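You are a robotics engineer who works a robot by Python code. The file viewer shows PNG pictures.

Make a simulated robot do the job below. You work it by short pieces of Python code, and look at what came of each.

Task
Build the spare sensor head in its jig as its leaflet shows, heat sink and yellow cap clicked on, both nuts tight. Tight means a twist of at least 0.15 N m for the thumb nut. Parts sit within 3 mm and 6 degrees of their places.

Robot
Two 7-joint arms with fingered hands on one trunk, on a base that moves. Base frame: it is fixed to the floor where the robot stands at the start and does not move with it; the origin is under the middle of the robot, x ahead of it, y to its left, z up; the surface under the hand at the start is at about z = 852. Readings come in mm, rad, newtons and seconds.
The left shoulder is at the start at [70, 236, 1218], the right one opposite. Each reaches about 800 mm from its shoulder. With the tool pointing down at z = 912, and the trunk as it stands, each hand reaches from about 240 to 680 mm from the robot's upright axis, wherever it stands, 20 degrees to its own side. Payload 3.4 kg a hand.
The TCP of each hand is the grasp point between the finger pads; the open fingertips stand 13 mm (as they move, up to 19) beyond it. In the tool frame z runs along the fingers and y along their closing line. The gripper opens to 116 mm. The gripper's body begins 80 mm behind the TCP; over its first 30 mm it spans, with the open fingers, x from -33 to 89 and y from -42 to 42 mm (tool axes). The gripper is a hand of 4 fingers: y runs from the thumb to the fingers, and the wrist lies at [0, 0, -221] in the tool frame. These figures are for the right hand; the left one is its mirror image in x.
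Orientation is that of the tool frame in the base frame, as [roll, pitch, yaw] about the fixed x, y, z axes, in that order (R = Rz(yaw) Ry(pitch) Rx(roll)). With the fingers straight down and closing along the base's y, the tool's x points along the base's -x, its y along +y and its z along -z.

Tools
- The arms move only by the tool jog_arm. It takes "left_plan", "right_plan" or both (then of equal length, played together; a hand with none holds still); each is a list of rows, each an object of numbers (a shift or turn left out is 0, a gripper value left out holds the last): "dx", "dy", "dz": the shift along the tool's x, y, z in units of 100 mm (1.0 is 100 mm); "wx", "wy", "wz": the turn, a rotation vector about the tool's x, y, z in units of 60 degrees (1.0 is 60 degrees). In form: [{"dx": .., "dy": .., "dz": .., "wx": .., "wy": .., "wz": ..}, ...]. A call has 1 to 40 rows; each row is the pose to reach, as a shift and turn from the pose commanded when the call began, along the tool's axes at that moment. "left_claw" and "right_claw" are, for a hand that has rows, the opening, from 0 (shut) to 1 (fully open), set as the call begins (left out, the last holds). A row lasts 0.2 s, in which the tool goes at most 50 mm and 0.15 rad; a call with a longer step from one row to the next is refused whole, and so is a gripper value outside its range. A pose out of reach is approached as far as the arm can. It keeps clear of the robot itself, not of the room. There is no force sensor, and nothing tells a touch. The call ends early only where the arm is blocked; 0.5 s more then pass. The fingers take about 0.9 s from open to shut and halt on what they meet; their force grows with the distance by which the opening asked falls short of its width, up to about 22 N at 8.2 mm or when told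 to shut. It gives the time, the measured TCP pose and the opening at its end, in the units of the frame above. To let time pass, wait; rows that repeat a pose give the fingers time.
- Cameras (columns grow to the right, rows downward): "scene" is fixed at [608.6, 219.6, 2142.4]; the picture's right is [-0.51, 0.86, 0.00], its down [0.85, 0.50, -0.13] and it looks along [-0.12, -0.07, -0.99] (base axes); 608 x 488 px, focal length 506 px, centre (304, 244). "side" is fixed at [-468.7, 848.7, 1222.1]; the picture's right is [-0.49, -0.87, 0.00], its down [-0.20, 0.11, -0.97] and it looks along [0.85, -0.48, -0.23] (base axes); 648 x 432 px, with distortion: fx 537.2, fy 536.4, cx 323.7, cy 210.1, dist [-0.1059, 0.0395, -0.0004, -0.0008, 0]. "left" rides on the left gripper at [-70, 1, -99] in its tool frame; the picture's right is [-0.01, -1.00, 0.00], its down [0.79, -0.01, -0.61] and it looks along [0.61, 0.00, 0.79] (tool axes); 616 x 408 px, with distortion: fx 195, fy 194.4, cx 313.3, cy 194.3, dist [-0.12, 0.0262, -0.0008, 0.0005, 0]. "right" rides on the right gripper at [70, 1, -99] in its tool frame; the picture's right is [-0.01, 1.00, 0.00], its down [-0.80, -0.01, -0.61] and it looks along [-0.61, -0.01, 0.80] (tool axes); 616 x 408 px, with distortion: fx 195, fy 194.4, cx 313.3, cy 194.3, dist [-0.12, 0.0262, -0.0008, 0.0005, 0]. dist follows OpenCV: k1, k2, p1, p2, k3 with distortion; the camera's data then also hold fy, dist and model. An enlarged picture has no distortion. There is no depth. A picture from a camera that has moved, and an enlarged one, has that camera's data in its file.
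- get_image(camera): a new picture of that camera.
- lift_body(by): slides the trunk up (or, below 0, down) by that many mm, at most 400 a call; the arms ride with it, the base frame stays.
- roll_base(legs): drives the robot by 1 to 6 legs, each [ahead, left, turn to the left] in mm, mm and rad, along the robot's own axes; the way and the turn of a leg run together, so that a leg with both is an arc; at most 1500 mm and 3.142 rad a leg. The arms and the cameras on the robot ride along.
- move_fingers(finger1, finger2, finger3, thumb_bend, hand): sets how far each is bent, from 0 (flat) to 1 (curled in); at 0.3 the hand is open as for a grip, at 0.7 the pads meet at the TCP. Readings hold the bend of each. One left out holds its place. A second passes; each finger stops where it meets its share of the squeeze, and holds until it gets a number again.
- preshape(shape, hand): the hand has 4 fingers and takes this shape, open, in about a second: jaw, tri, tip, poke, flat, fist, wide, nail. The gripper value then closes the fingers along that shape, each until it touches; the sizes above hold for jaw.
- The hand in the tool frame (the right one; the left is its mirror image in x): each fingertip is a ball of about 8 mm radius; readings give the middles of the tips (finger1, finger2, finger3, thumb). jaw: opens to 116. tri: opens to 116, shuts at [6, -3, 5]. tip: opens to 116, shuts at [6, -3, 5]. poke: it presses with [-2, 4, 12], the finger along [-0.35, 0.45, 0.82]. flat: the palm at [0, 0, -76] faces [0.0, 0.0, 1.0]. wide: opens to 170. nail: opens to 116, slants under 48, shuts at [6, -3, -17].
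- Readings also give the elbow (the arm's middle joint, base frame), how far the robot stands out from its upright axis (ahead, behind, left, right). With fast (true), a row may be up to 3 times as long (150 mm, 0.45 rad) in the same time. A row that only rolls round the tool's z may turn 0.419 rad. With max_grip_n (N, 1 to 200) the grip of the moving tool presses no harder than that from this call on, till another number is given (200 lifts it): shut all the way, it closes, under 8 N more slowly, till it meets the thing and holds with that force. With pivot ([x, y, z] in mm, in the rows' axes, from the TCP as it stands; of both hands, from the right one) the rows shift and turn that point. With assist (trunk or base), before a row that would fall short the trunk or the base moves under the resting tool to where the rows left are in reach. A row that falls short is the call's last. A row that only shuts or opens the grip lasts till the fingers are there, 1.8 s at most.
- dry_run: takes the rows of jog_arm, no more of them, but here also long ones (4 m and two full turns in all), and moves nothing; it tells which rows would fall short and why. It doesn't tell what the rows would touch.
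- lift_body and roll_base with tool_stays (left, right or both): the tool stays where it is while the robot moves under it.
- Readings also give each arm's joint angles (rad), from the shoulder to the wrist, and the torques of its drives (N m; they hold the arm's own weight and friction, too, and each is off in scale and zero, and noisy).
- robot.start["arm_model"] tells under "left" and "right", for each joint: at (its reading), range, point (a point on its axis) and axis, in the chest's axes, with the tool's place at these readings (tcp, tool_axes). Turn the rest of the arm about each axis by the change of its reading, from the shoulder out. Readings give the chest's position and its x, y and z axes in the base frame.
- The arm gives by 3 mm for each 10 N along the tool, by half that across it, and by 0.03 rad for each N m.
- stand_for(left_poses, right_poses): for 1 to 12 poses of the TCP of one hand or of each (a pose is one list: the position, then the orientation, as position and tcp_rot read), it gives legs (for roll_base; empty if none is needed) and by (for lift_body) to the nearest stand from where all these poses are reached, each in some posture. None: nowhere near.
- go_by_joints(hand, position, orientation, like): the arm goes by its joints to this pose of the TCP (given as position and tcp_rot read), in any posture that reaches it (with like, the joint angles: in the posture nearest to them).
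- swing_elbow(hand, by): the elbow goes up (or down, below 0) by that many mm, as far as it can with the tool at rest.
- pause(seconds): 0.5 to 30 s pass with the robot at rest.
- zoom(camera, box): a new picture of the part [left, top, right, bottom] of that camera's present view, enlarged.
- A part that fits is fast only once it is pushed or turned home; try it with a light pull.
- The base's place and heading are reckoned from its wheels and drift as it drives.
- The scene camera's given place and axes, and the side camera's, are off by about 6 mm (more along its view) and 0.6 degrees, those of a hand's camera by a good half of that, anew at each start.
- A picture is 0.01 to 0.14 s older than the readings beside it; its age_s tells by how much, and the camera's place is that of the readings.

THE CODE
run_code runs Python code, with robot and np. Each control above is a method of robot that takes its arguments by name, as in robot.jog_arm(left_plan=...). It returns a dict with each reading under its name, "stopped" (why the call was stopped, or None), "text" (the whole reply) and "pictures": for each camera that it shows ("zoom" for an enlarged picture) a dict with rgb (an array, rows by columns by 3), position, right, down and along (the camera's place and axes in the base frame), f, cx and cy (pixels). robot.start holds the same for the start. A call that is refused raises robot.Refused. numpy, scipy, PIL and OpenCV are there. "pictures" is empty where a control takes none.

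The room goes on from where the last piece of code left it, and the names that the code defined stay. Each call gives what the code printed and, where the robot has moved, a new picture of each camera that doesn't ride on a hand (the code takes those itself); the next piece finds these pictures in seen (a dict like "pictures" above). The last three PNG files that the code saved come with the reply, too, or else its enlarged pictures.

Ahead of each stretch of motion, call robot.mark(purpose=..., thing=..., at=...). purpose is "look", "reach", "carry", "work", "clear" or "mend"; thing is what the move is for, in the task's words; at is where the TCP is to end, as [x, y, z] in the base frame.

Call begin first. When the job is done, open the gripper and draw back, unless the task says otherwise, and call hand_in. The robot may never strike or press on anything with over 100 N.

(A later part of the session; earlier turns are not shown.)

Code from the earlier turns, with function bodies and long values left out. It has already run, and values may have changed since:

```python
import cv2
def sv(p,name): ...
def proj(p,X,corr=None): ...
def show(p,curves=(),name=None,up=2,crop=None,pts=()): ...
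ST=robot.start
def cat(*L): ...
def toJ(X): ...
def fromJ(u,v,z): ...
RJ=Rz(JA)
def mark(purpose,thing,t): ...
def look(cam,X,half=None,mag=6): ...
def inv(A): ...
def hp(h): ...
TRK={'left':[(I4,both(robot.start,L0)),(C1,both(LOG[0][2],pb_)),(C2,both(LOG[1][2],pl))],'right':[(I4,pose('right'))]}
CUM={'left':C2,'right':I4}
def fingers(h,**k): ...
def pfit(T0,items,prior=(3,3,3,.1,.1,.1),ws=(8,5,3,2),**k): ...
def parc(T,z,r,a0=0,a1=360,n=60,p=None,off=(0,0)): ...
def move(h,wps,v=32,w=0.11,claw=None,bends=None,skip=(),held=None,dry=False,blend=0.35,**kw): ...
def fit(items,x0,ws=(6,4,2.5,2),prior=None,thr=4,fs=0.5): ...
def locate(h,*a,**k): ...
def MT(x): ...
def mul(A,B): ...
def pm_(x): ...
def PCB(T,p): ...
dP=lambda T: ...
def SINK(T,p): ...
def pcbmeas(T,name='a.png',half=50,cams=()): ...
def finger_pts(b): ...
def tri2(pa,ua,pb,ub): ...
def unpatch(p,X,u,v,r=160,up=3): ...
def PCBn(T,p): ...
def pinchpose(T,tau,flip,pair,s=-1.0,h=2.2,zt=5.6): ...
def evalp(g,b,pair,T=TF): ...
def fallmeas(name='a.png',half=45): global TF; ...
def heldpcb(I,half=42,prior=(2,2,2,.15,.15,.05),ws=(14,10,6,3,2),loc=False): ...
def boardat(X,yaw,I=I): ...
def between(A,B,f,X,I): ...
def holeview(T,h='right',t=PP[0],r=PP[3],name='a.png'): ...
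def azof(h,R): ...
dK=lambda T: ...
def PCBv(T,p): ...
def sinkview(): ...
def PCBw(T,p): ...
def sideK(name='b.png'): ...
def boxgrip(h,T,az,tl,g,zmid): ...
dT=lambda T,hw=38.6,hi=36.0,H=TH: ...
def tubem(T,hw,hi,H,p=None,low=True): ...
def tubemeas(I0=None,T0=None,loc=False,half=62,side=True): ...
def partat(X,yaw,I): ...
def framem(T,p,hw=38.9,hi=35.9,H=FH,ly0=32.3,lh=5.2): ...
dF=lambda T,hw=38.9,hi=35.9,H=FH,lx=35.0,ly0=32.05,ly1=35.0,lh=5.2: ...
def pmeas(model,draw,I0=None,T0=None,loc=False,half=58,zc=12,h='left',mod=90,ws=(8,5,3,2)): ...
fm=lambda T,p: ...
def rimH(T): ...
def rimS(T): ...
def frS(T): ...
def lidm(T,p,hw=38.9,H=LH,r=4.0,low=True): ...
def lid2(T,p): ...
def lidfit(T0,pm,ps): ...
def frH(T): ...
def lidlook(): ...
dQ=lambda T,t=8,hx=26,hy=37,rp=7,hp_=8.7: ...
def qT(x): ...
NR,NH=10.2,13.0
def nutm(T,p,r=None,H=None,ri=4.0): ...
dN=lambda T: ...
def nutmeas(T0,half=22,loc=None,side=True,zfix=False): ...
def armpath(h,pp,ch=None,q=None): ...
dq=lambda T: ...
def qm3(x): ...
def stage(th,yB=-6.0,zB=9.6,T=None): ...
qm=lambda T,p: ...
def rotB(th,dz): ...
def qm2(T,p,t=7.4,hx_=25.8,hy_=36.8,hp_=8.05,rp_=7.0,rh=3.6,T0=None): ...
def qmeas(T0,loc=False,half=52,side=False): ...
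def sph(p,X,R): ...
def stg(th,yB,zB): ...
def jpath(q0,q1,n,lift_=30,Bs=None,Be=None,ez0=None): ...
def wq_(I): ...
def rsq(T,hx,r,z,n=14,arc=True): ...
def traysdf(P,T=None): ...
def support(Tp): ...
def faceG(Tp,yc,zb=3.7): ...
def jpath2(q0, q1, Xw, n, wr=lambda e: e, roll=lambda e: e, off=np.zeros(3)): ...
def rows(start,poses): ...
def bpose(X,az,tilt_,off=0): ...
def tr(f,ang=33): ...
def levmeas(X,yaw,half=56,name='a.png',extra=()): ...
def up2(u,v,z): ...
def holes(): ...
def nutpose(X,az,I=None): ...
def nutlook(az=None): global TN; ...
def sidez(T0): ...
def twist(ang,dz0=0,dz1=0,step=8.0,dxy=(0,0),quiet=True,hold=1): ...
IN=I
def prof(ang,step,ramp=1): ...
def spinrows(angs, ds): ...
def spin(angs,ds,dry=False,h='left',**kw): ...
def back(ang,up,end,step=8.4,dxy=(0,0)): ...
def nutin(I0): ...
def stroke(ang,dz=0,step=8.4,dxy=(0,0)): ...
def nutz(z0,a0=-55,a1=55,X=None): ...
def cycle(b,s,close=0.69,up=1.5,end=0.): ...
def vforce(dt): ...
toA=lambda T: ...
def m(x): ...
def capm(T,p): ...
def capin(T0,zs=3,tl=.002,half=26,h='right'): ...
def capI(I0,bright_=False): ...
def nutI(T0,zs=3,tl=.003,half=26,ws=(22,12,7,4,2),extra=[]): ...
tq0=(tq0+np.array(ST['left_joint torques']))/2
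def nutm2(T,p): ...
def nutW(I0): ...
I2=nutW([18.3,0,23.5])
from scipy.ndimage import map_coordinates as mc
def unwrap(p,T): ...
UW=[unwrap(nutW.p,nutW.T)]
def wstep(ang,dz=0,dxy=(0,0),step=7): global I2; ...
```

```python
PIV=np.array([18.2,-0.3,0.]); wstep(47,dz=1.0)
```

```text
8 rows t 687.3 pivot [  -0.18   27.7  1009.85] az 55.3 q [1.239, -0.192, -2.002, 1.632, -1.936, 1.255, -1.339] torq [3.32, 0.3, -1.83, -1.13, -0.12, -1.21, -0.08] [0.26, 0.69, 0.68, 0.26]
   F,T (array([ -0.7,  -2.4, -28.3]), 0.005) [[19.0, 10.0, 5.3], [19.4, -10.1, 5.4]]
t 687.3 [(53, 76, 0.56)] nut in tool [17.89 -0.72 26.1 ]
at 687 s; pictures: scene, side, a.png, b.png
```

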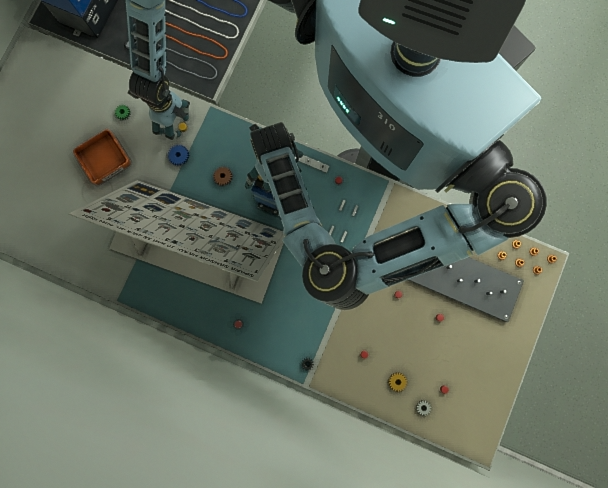

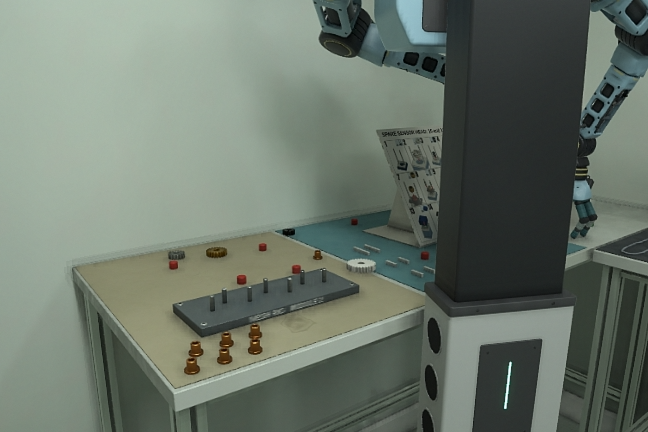

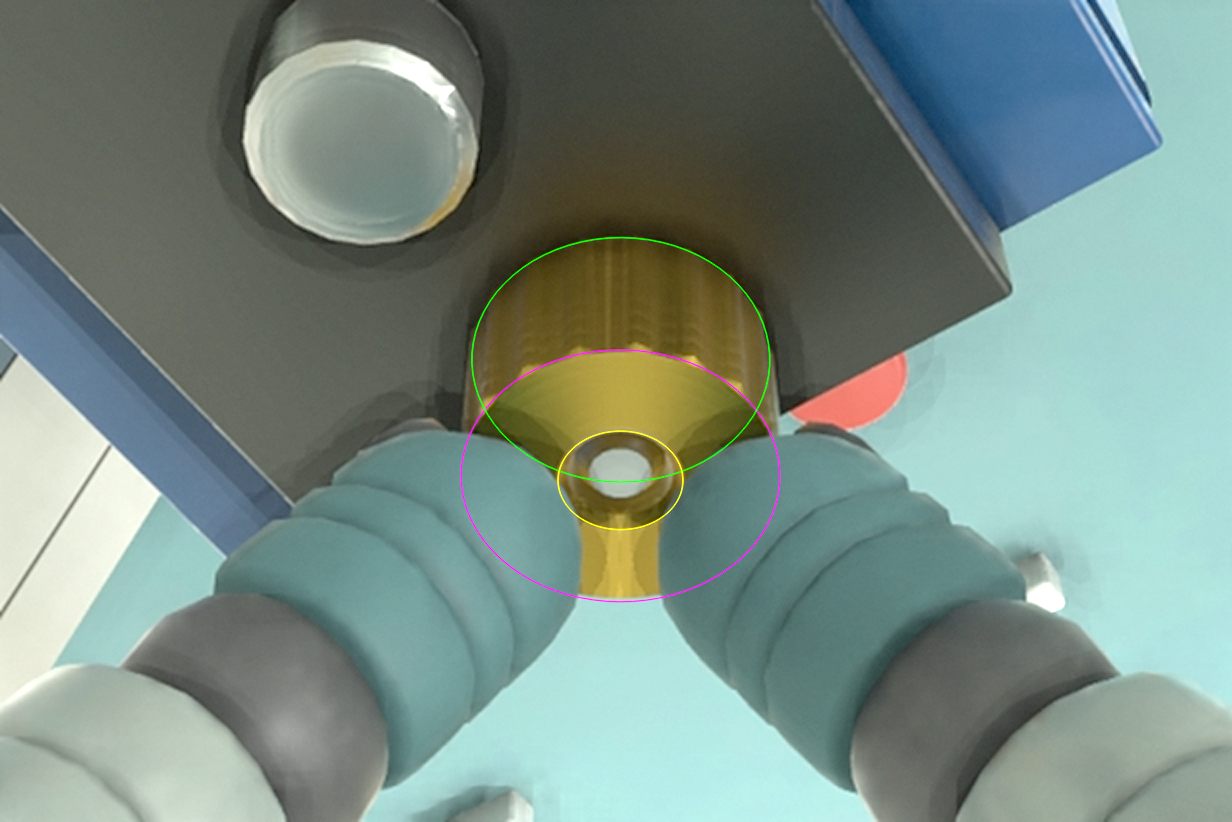

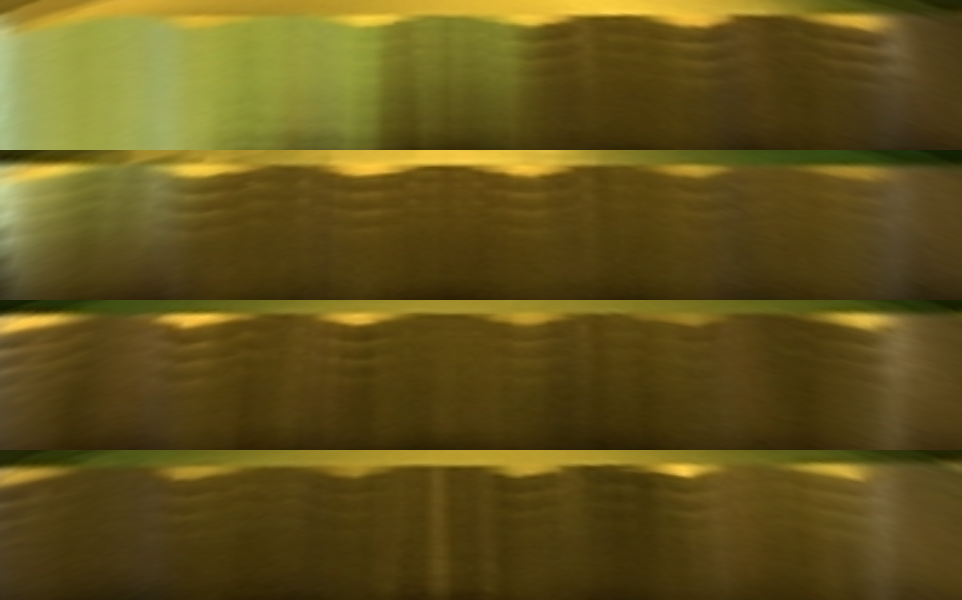

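```python
wstep(70,dz=0.5,dxy=(0.0,0.0))
```

```text
11 rows t 689.9 pivot [  -0.69   27.7  1008.06] az 345.7 q [1.316, -0.204, -2.082, 1.721, -1.922, 1.183, -2.449] torq [5.0, 0.28, -0.81, -1.77, -0.58, -1.12, -0.26] [0.26, 0.69, 0.69, 0.26]
   F,T (array([  1.4,  -6.2, -27.5]), -0.084) [[19.2, 10.8, 3.1], [19.4, -8.8, 4.1]]
t 689.9 [(50, 76, 0.48)] nut in tool [18.33  0.55 24.72]
at 690 s; pictures: scene, side, a.png, b.png
```

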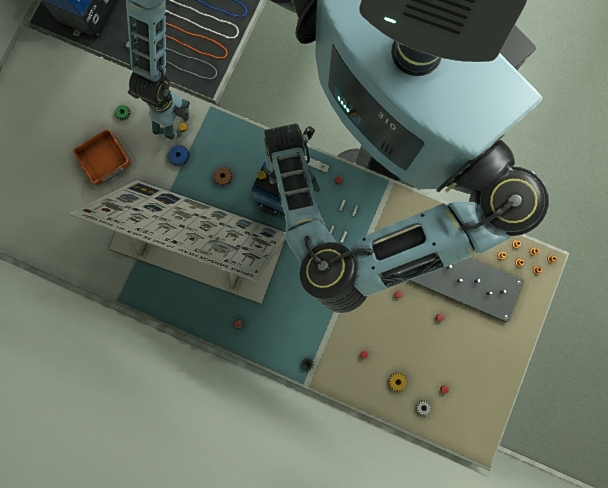

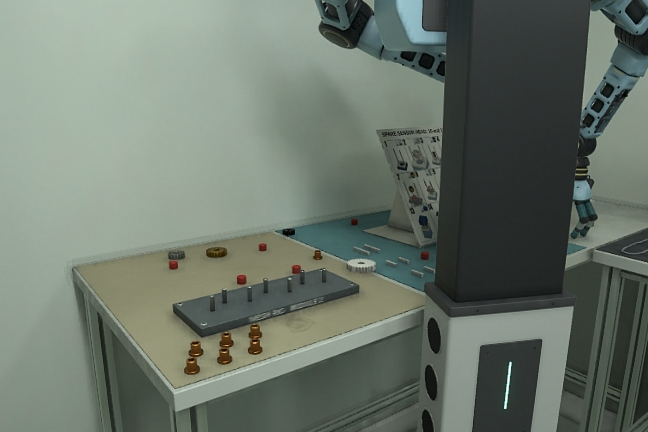

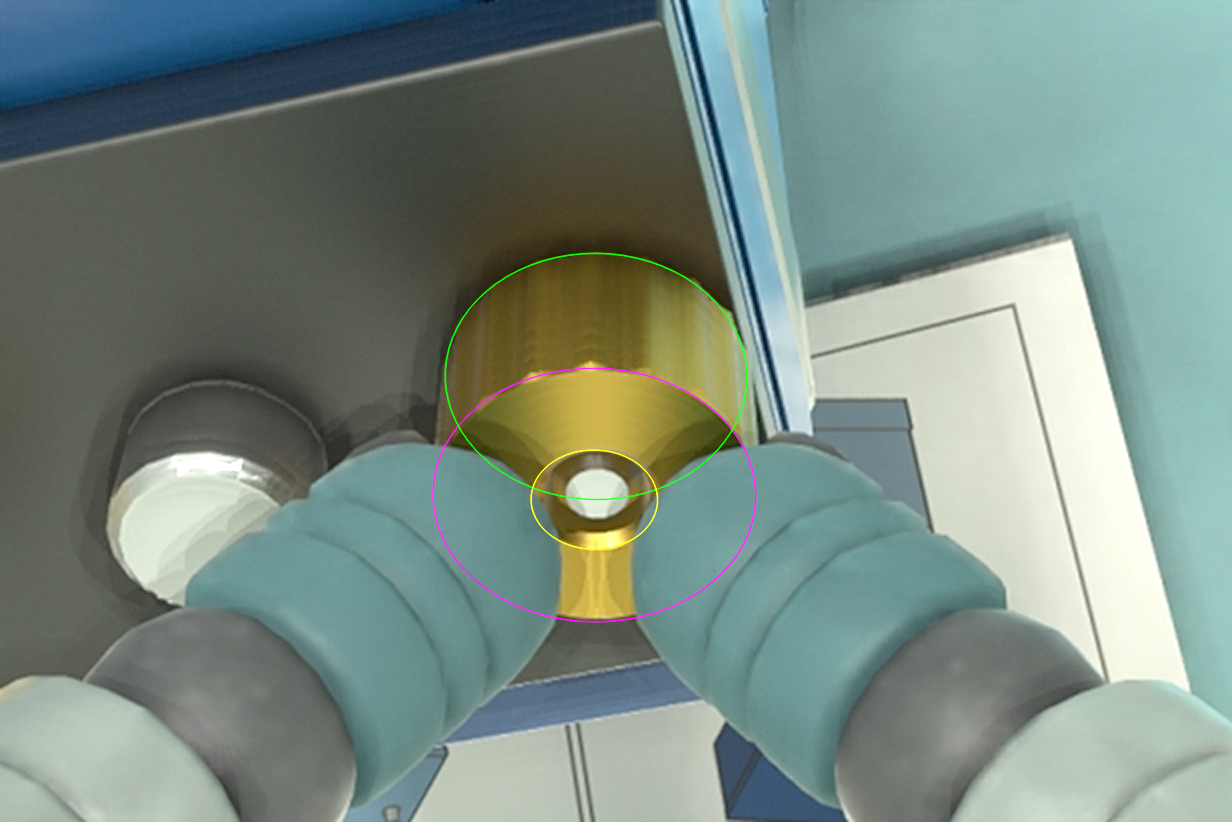

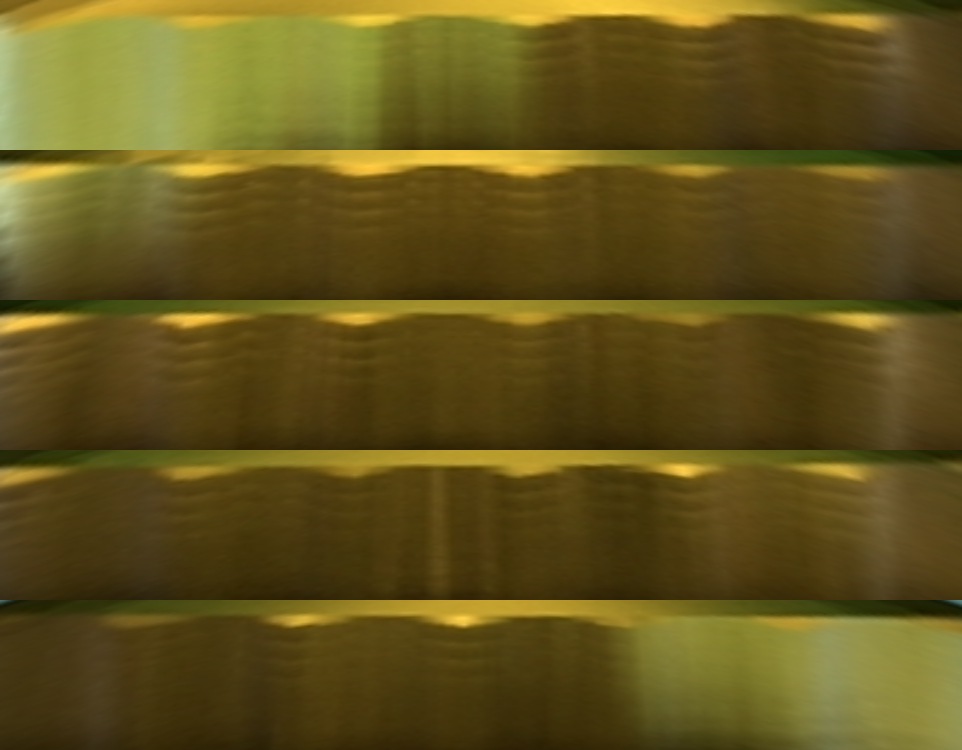

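```python
FREE=[]   # (q, torque) of unloaded states seen at this stand
def j2t(d): R=hp('left')[1]; return R.T@(RJ@np.array(d,float))
def est(tq=None,base=None):
    tq=np.array(ST['left_joint torques']) if tq is None else tq
    return vforce(tq-(tq0 if base is None else base))
tq0=np.array([7.1,-2.2,4.6,1.5,-0.04,-0.03,-0.045])
print(est())
d=j2t([-0.3,2.2,0]); spin([0,0],[[d[0]*.6,d[1]*.6,3],[d[0],d[1],6.0]])
print(est(),ST['left_fingertips'][1:3]); I2=nutW(I2[0]); UW.append(unwrap(nutW.p,nutW.T)); sv(np.vstack(UW[-4:]),'b.png')
```

```text
(array([  0.6,  -5.3, -25.5]), -0.113)
2 rows t 690.8 pivot [  -1.67   26.95 1008.74] az 345.4 q [1.319, -0.204, -2.089, 1.73, -1.937, 1.182, -2.436] torq [0.92, 2.38, -7.43, -1.41, 1.05, -0.32, -0.11] [0.26, 0.7, 0.69, 0.26]
(array([  0.9,   2.3, -40.5]), -0.102) [[18.5, 8.7, 4.2], [19.7, -10.7, 3.9]]
t 690.8 [(48, 76, 0.49)] nut in tool [18.86 -0.86 25.69]
at 691 s; pictures: scene, side, a.png, b.png
```

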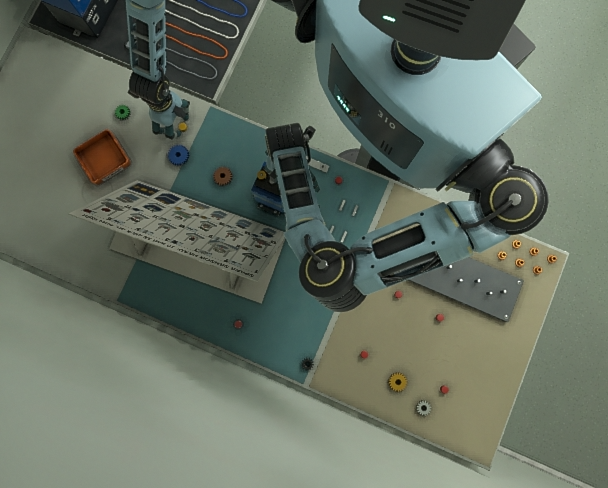

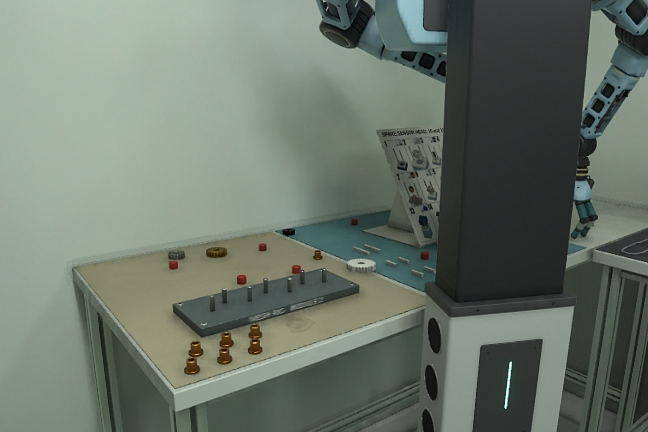

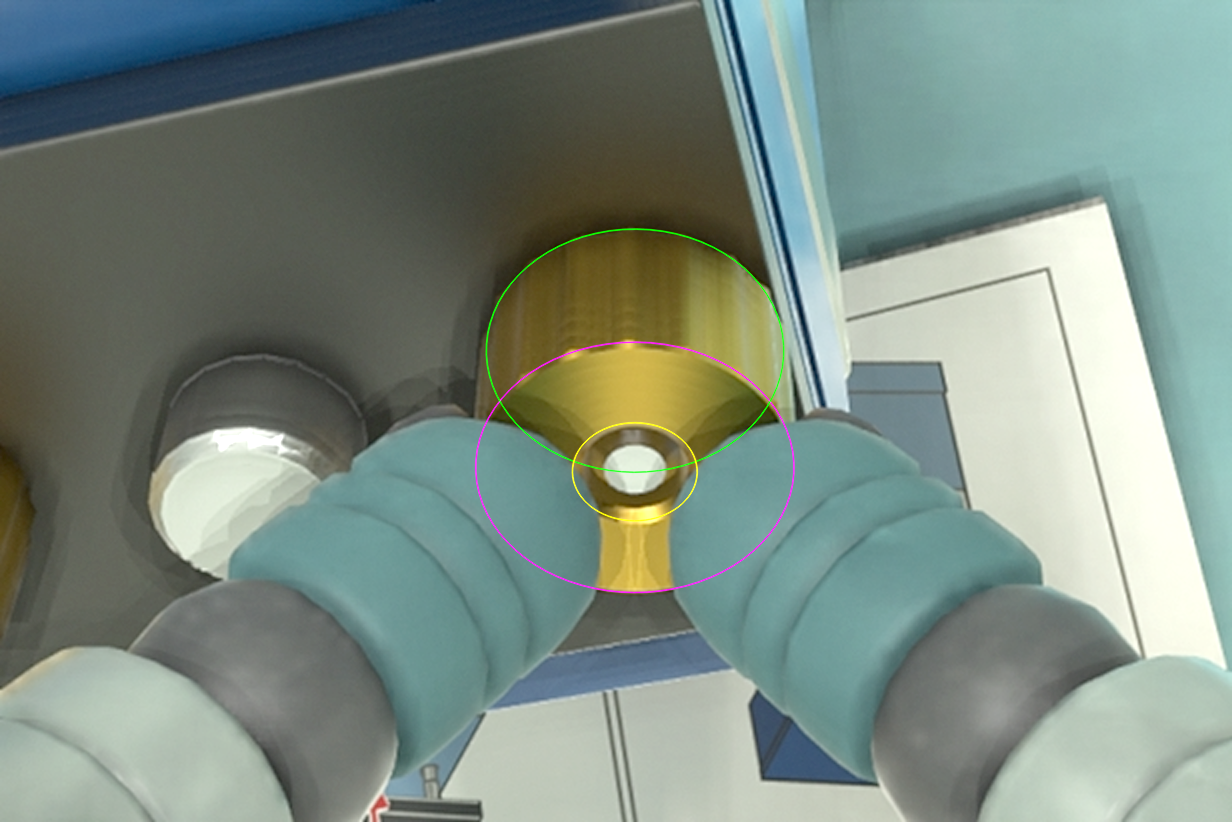

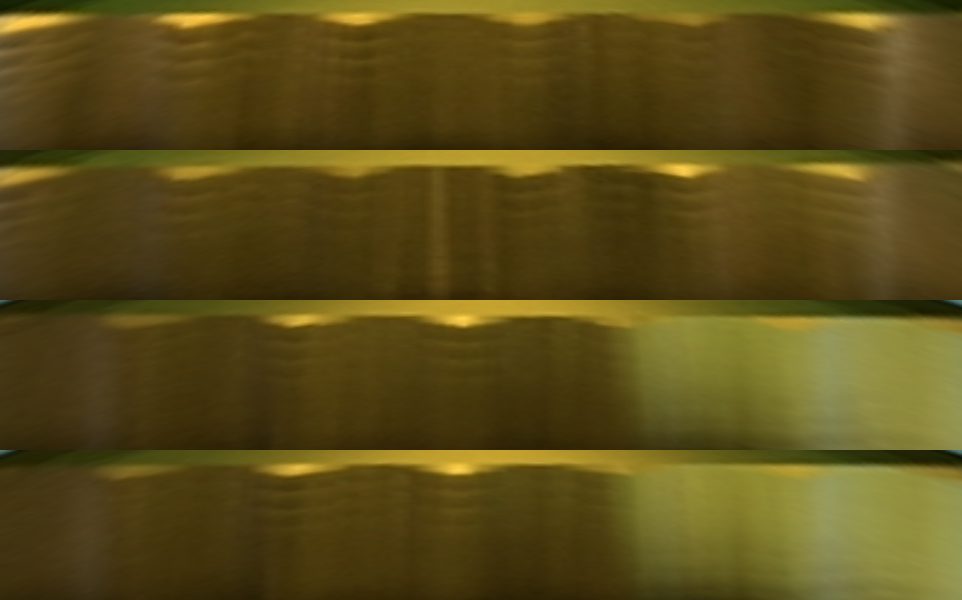

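```python
PIV=np.array([18.6,-0.4,0.])
d=j2t([0,-0.5,0]); wstep(15,dxy=d[:2],step=5); print(est())
```

```text
4 rows t 692.1 pivot [  -0.35   27.17 1008.82] az 330.7 q [1.358, -0.206, -2.114, 1.756, -1.927, 1.143, -2.667] torq [0.34, 2.35, -8.28, -1.08, 1.3, -0.24, -0.24] [0.26, 0.7, 0.68, 0.26]
   F,T (array([  0.7,   2.5, -43.3]), -0.232) [[18.5, 8.7, 4.2], [19.7, -10.7, 3.9]]
t 692.1 [(46, 76, 0.48)] nut in tool [18.8  -1.13 25.97]
(array([  0.7,   2.5, -43.3]), -0.232)
at 692 s; pictures: scene, side, a.png, b.png
```

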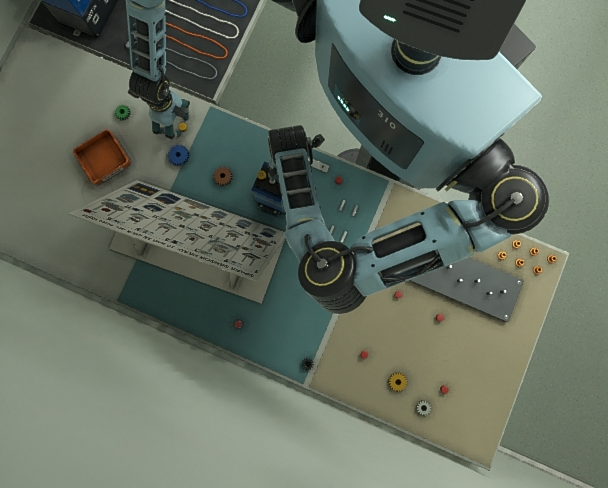

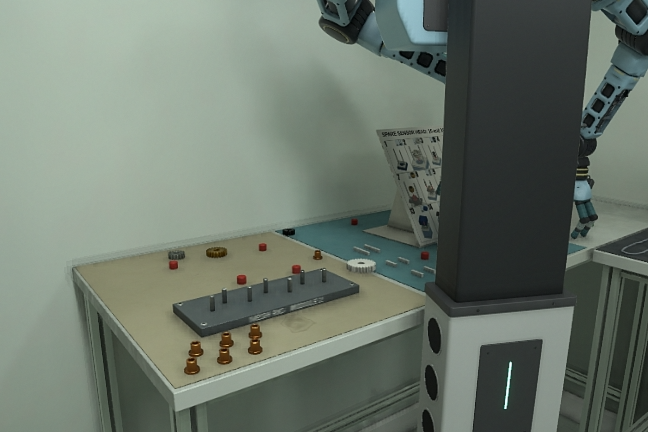

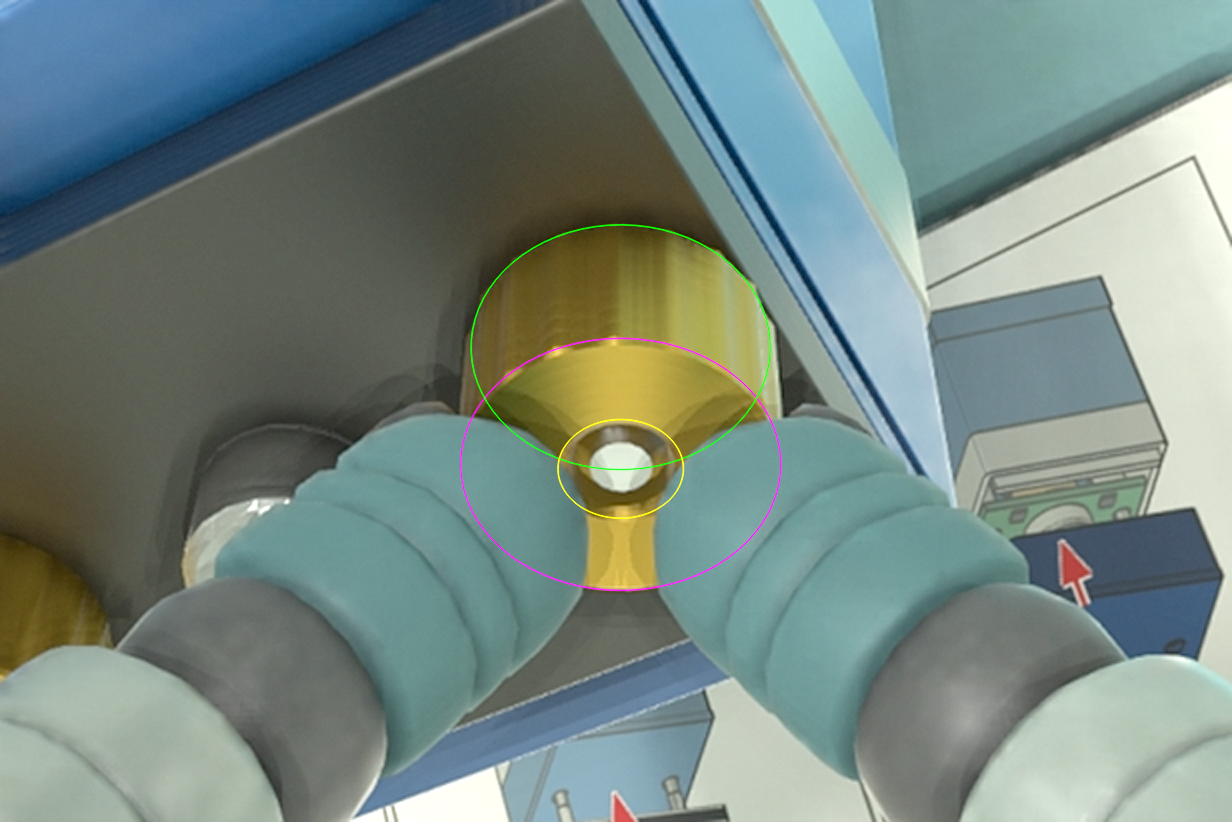

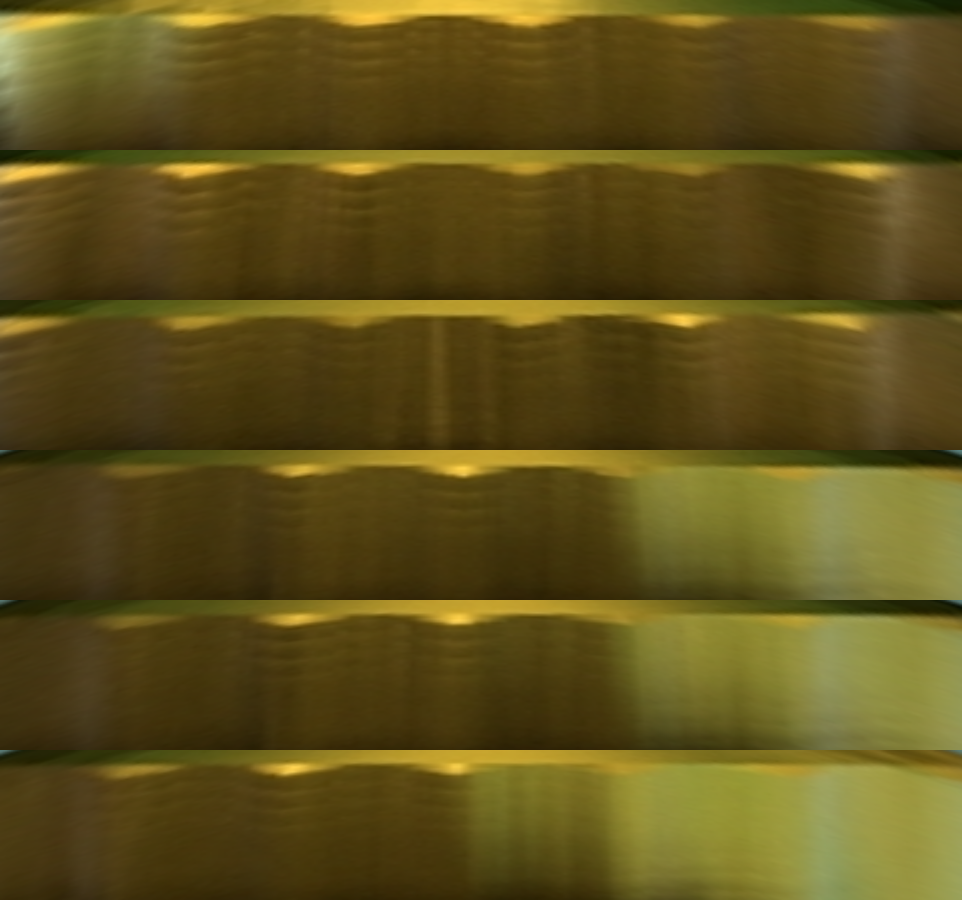

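```python
d=j2t([0,-0.3,0]); wstep(8,dxy=d[:2],step=4.5)
```

```text
3 rows t 693.0 pivot [  -0.98   26.64 1008.74] az 323.0 q [1.375, -0.209, -2.128, 1.766, -1.923, 1.124, -2.787] torq [0.51, 1.12, -8.1, -1.16, 1.16, -0.33, -0.27] [0.26, 0.7, 0.68, 0.26]
   F,T (array([  0.3,   1.3, -43.5]), -0.239) [[18.5, 8.7, 4.2], [19.7, -10.7, 3.9]]
t 693.0 [(48, 76, 0.45)] nut in tool [18.76 -1.35 25.98]
at 693 s; pictures: scene, side, a.png, b.png
```

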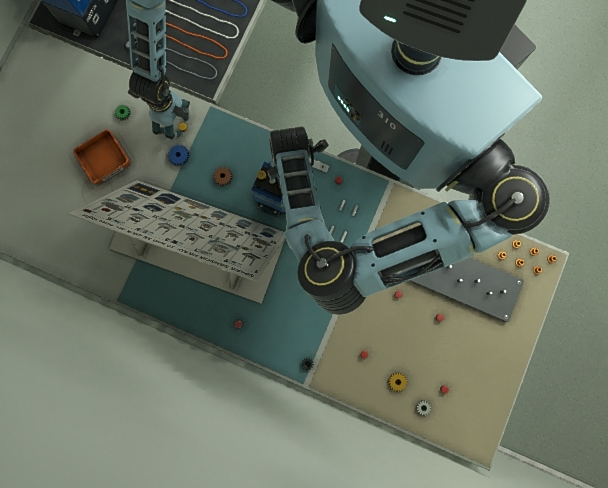

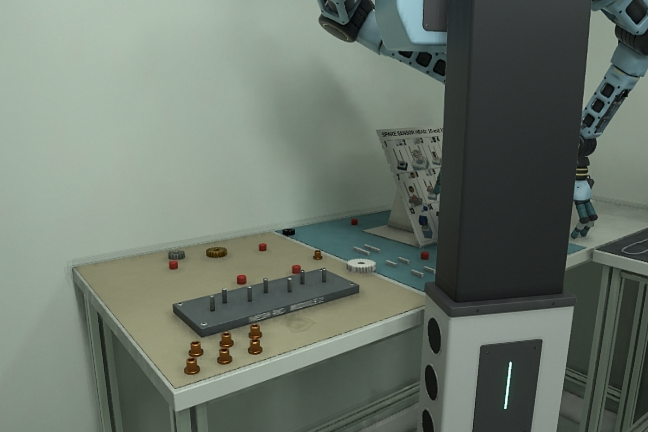

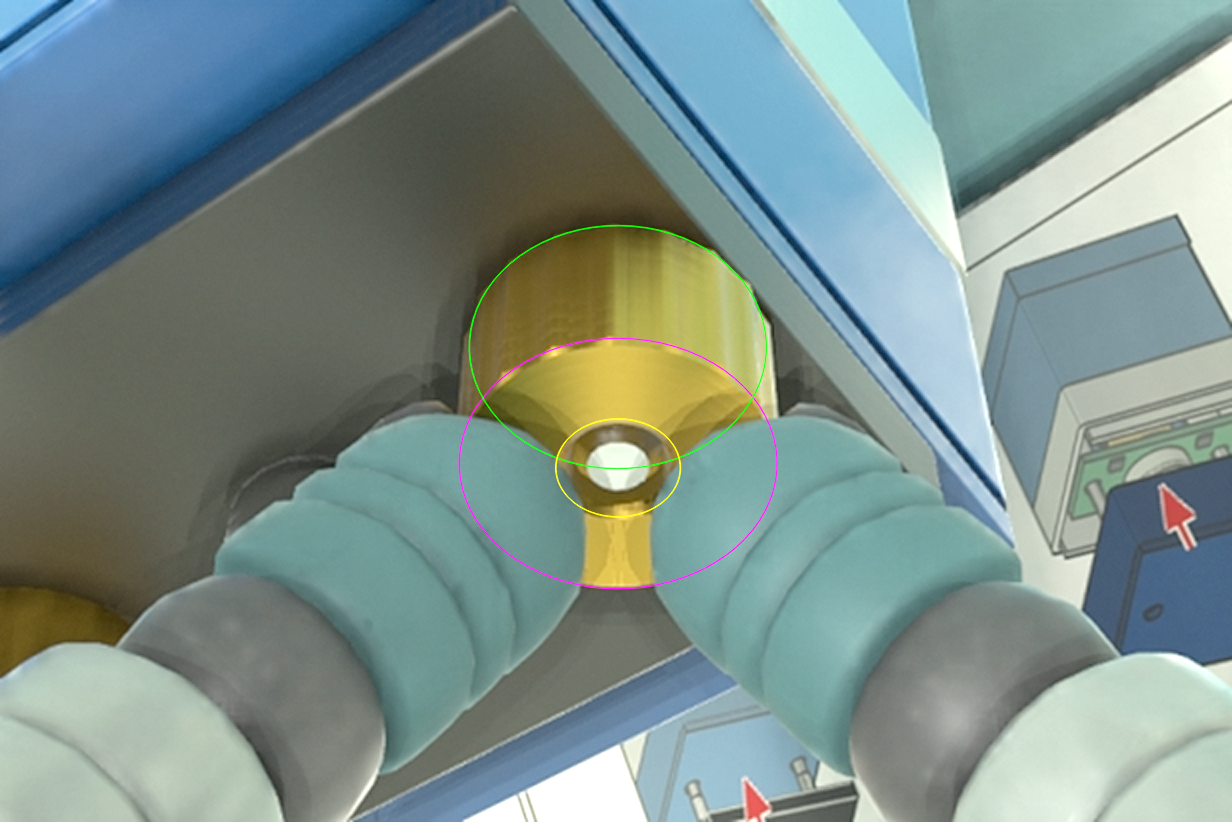

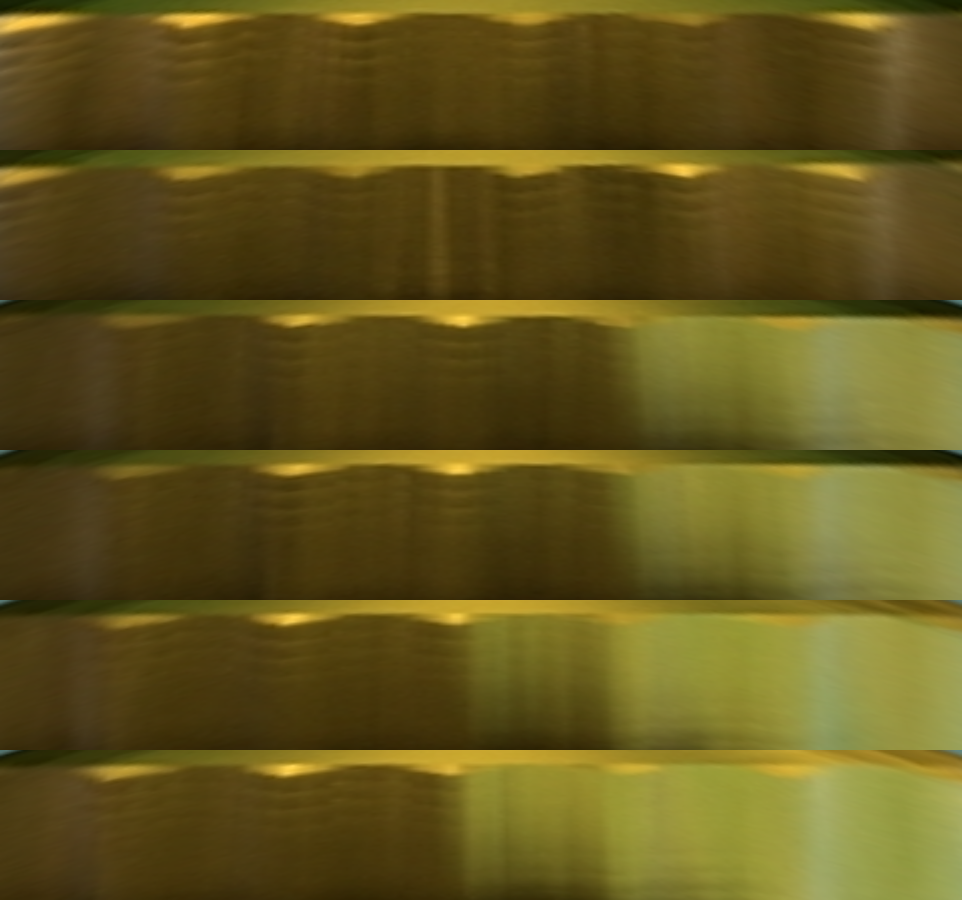

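```python
print(ST["left joints allow a turn about the tool's z of"])
a=prof(-17,6,1); spin(a,[[0,0,1.5]]*len(a),dry=True)
```

```text
[0.175, -6.283]
4 every row is in reach
left fingertips at the last pose, as now bent (base frame): [[300.0, -1.0, 988.0], [371.0, 11.0, 987.0], [386.0, 25.0, 987.0], [404.0, 93.0, 988.0]]
at 693 s; pictures: scene, side
```

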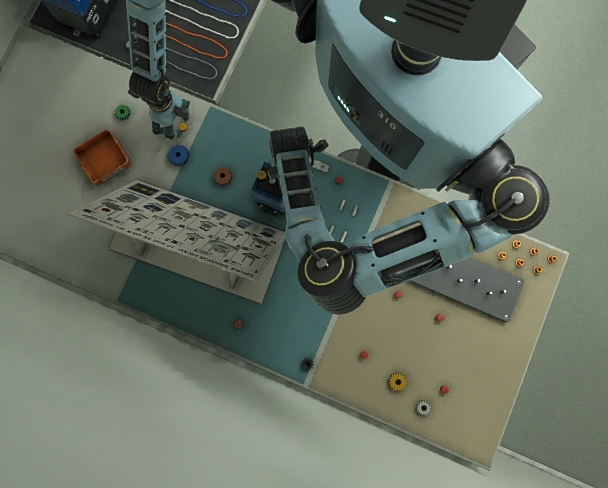

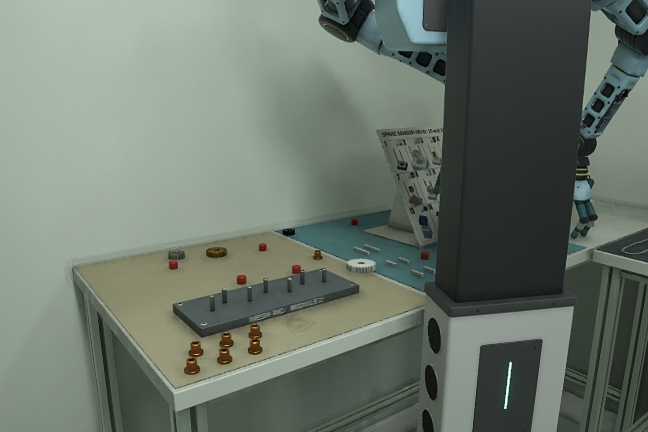

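```python
wstep(11,dz=1.0,step=5)
```

```text
4 rows t 694.3 pivot [  -1.47   26.08 1008.8 ] az 311.8 q [1.449, -0.236, -2.171, 1.778, -1.869, 1.045, -2.962] torq [1.05, 0.67, -7.37, -1.43, 0.77, -0.35, -0.36] [0.26, 0.7, 0.68, 0.26]
   F,T (array([  0.9,  -1. , -44. ]), -0.296) [[18.5, 8.7, 4.2], [19.7, -10.7, 3.9]]
t 694.3 [(39, 76, 0.46)] nut in tool [18.36 -1.51 25.12]
at 694 s; pictures: scene, side, a.png, b.png
```

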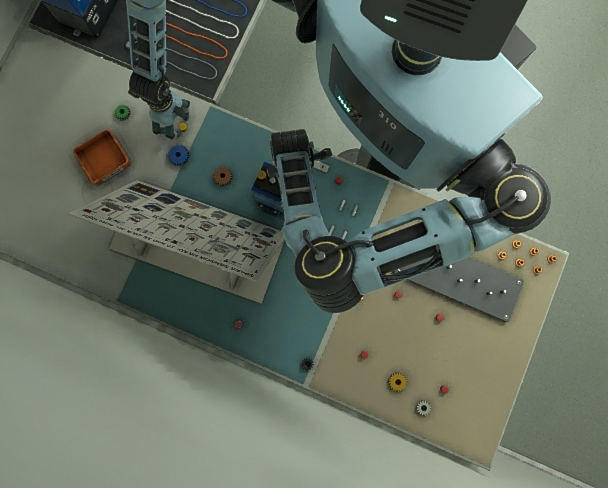

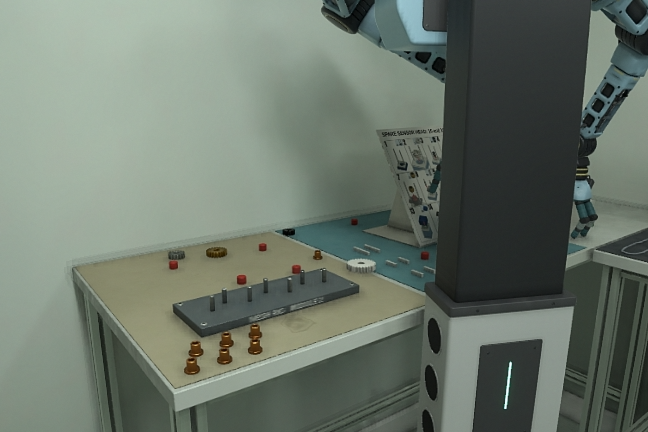

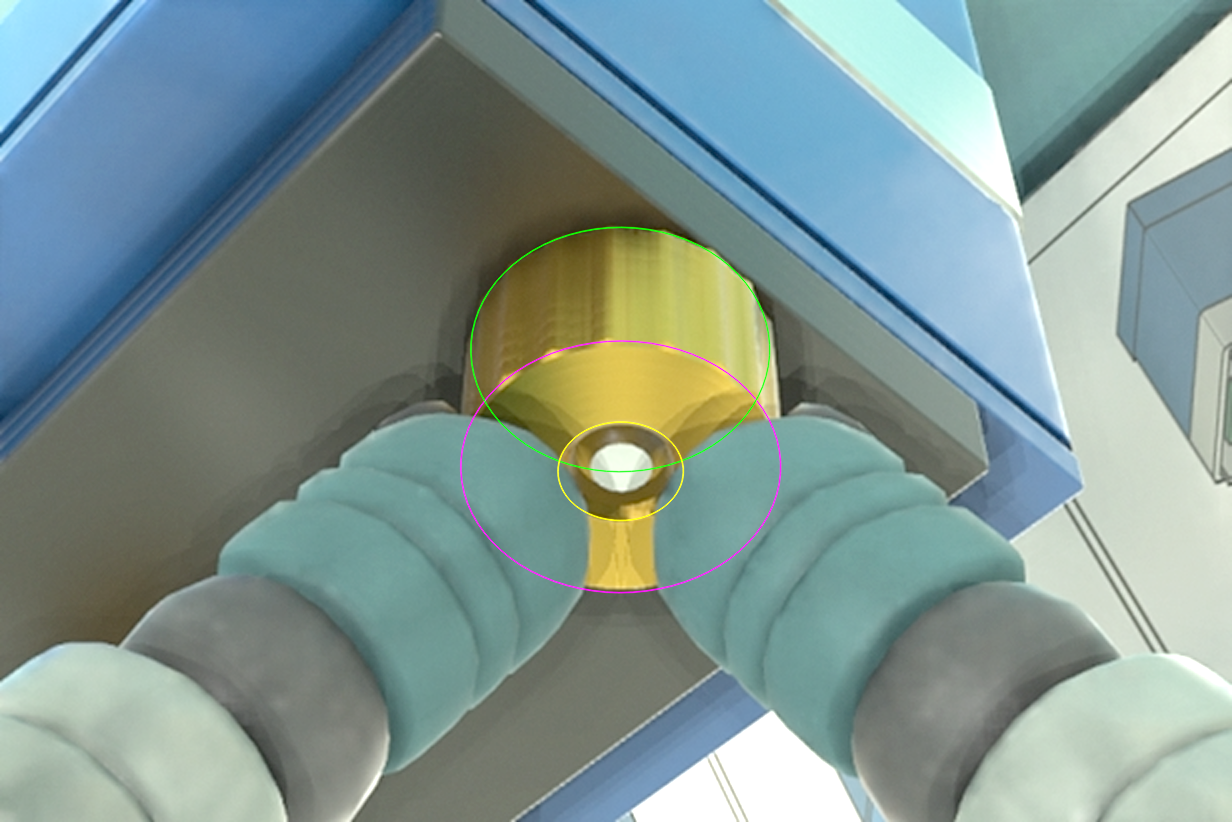

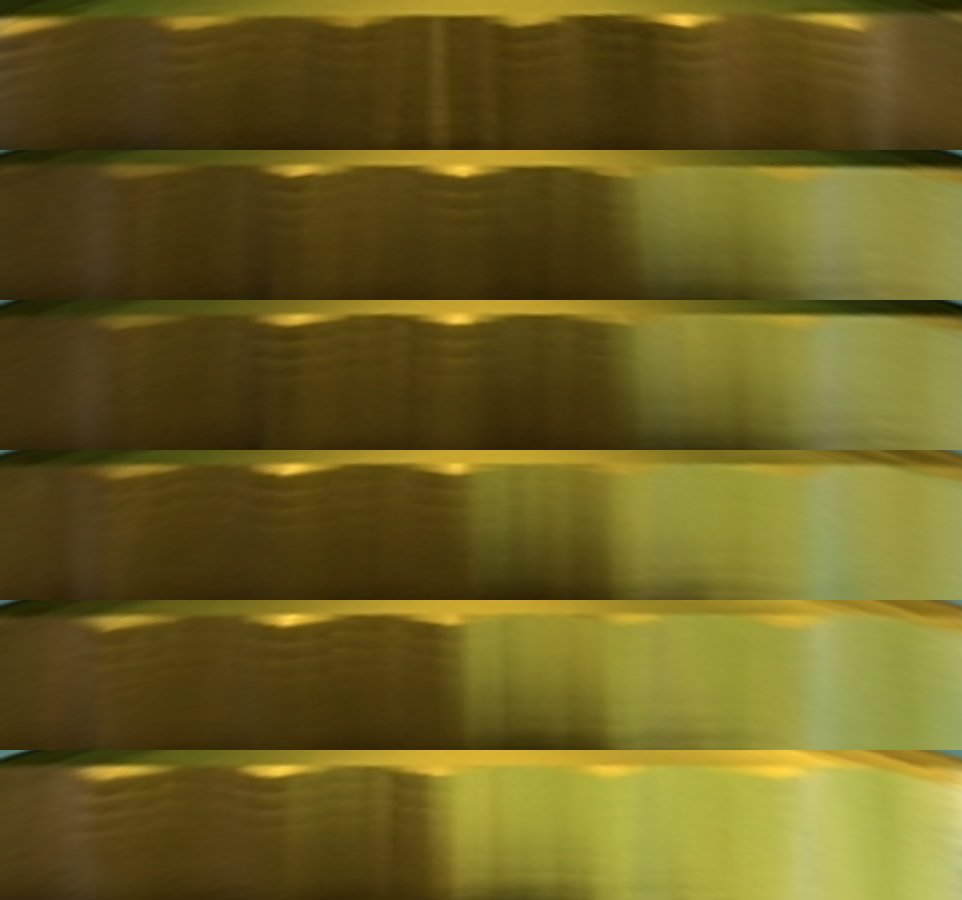

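```python
spin([0,0,0,0],[[0,0,-6],[0,0,-14],[0,0,-23],[0,0,-29]]); tqF=np.array(ST['left_joint torques'])
TRK['left']=[(CUM['left'],hp('left'))]
locate('left',look('left',fromJ(0,0,865),half=80))
T2,I2=nutI(mul(hp('left'),(np.array([18.6,-0.8,35.5]),IN[1])),tl=.004,half=34); print(ST['left_fingertips'])
N1=T2[0]+RJ@[-0.2,-54.9,0]
H=hp('left'); Iw=(np.array([18.6,0,30.0]),IN[1])
wl=[nutpose(T2[0]+RJ@[0,-14,6],25,Iw),nutpose(T2[0]+RJ@[0,-42,6],85,Iw),nutpose(N1,125,Iw)]
pp=move('left',wl,v=20,w=0.14,dry=True); print(np.array([toJ(p[0]+p[1]@[18.6,0,0]) for p in pp]).round(0)[::3])
```

```text
4 rows t 696.2 pivot [   0.13   27.79 1021.31] az 311.3 q [1.475, -0.216, -2.138, 1.805, -1.812, 1.065, -3.002] torq [7.43, -1.24, 4.67, 0.22, -0.02, -0.02, -0.04] [0.26, 0.68, 0.68, 0.26]
locate left [('jl_f', 0.2), ('jl_n', 0.0), ('jn_l', 0.2), ('jn_r', 0.1)] shift [0.48 0.35 1.07] mm [ 0.02 -0.02  0.05] deg
t 696.2 [(94, 114, 0.4)] nut in tool [18.4   0.66 36.88] world [ -0.42  27.63 985.5 ] tilt [-0.09 -0.21]
[[-19.3, 69.1, 2.7], [19.2, 11.9, 4.8], [19.7, -10.7, 3.9], [-18.7, -70.2, 2.2]]
26 every row is in reach [ 1.17 -0.25 -1.89  1.39 -1.93  1.3  -0.32] 0.0 elbow [ 162.  206. 1327.]
[[   1.   27. 1022.]
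 [   3.   23. 1022.]
 [   3.   19. 1022.]
 [   2.   14. 1022.]
 [   1.    7. 1022.]
 [   1.   -4. 1022.]
 [  -0.  -15. 1021.]
 [  -1.  -23. 1017.]
 [  -1.  -27. 1016.]]
at 696 s; pictures: scene, side, a.png
```

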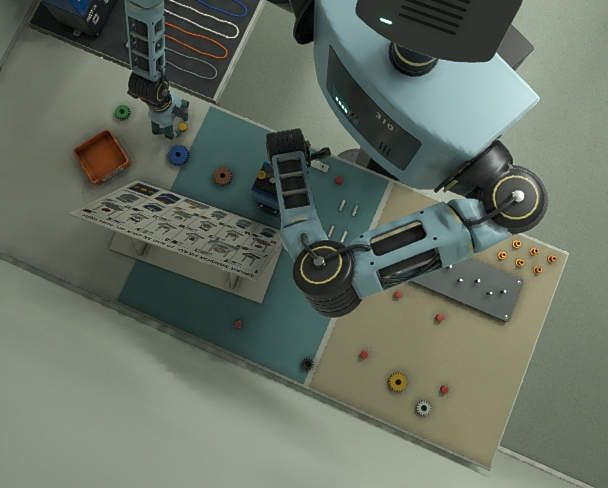

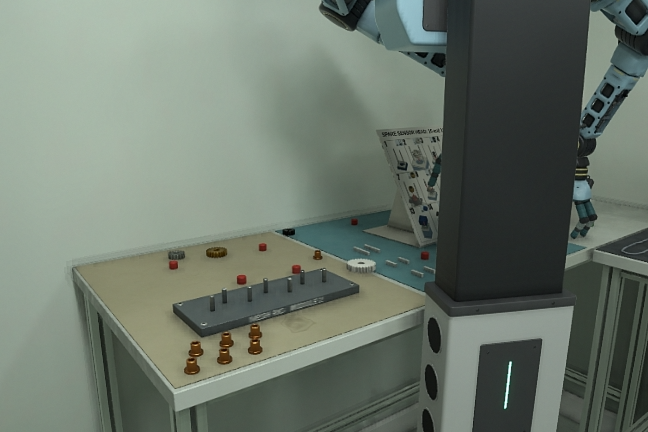

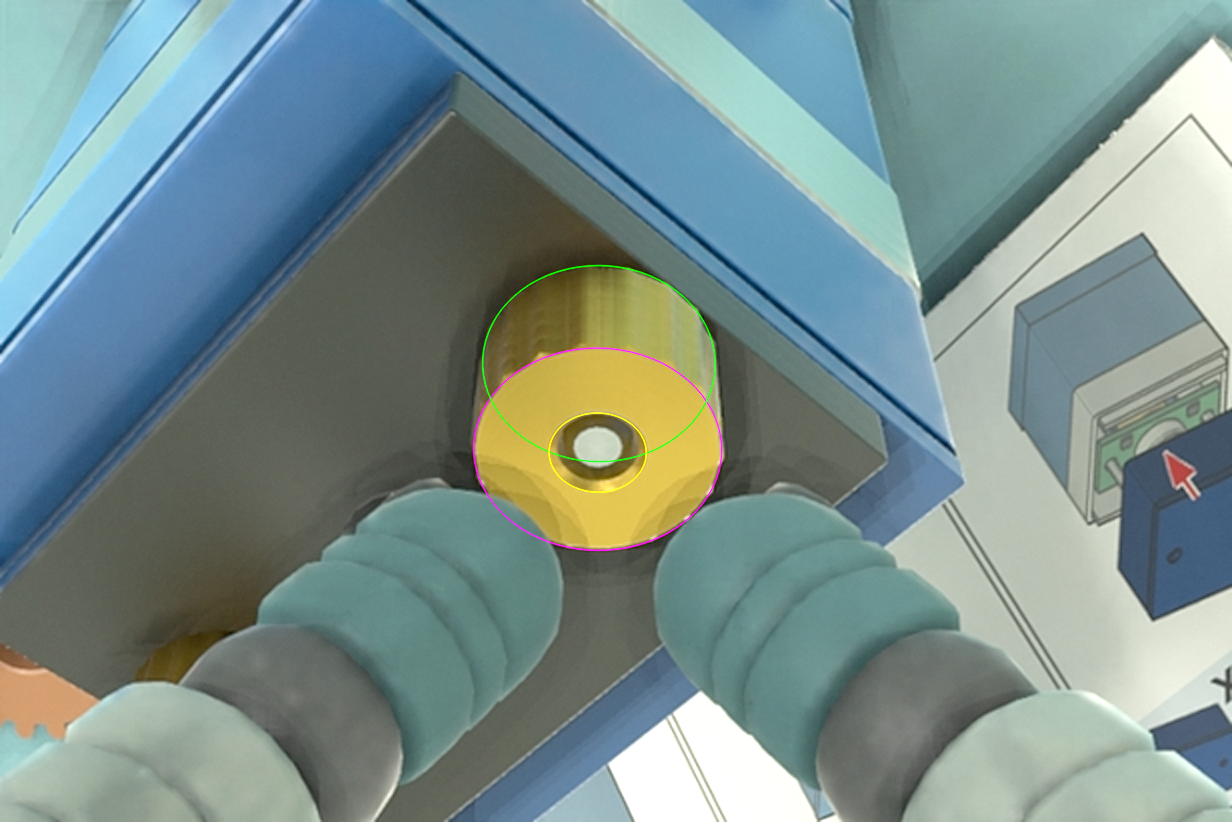

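```python
wl=[nutpose(T2[0]+RJ@[0,-16,6],20,Iw),nutpose(T2[0]+RJ@[0,-44,5],75,Iw),nutpose(N1,110,Iw)]
mark('reach','first brass thumb nut',wl[-1][0])
move('left',wl,v=20,w=0.14); tq0=np.array(ST['left_joint torques']); print(tq0)
locate('left',look('left',fromJ(0,0,865),half=80))
T1,I2=nutI((N1,RJ),tl=.004); print(ST['left_fingertips'])
```

```text
left 24 rows t=702.1 at [   5.73  -43.67 1013.09] err [-0.15  1.07 -2.41] mm [-0.14 -0.2  -0.23] deg grip 124.8 elbow [ 153.  213. 1317.] chest 1434.9 q [ 1.12 -0.26 -1.86  1.38 -1.98  1.34 -0.59]
[ 8.6  -3.74  5.09  1.59 -0.04  0.06 -0.01]
locate left [('jf_r', 0.1), ('jr_f', 0.1), ('jr_n', 0.1)] shift [0.58 0.38 1.67] mm [ 0.01 -0.01 -0.05] deg
t 702.1 [(81, 114, 0.47)] nut in tool [16.51 -1.3  29.15] world [ -0.34 -28.34 985.55] tilt [-0.02  0.15]
[[-19.3, 69.1, 2.7], [19.2, 11.9, 4.8], [19.7, -10.7, 3.9], [-18.7, -70.2, 2.2]]
at 702 s; pictures: scene, side, a.png
```

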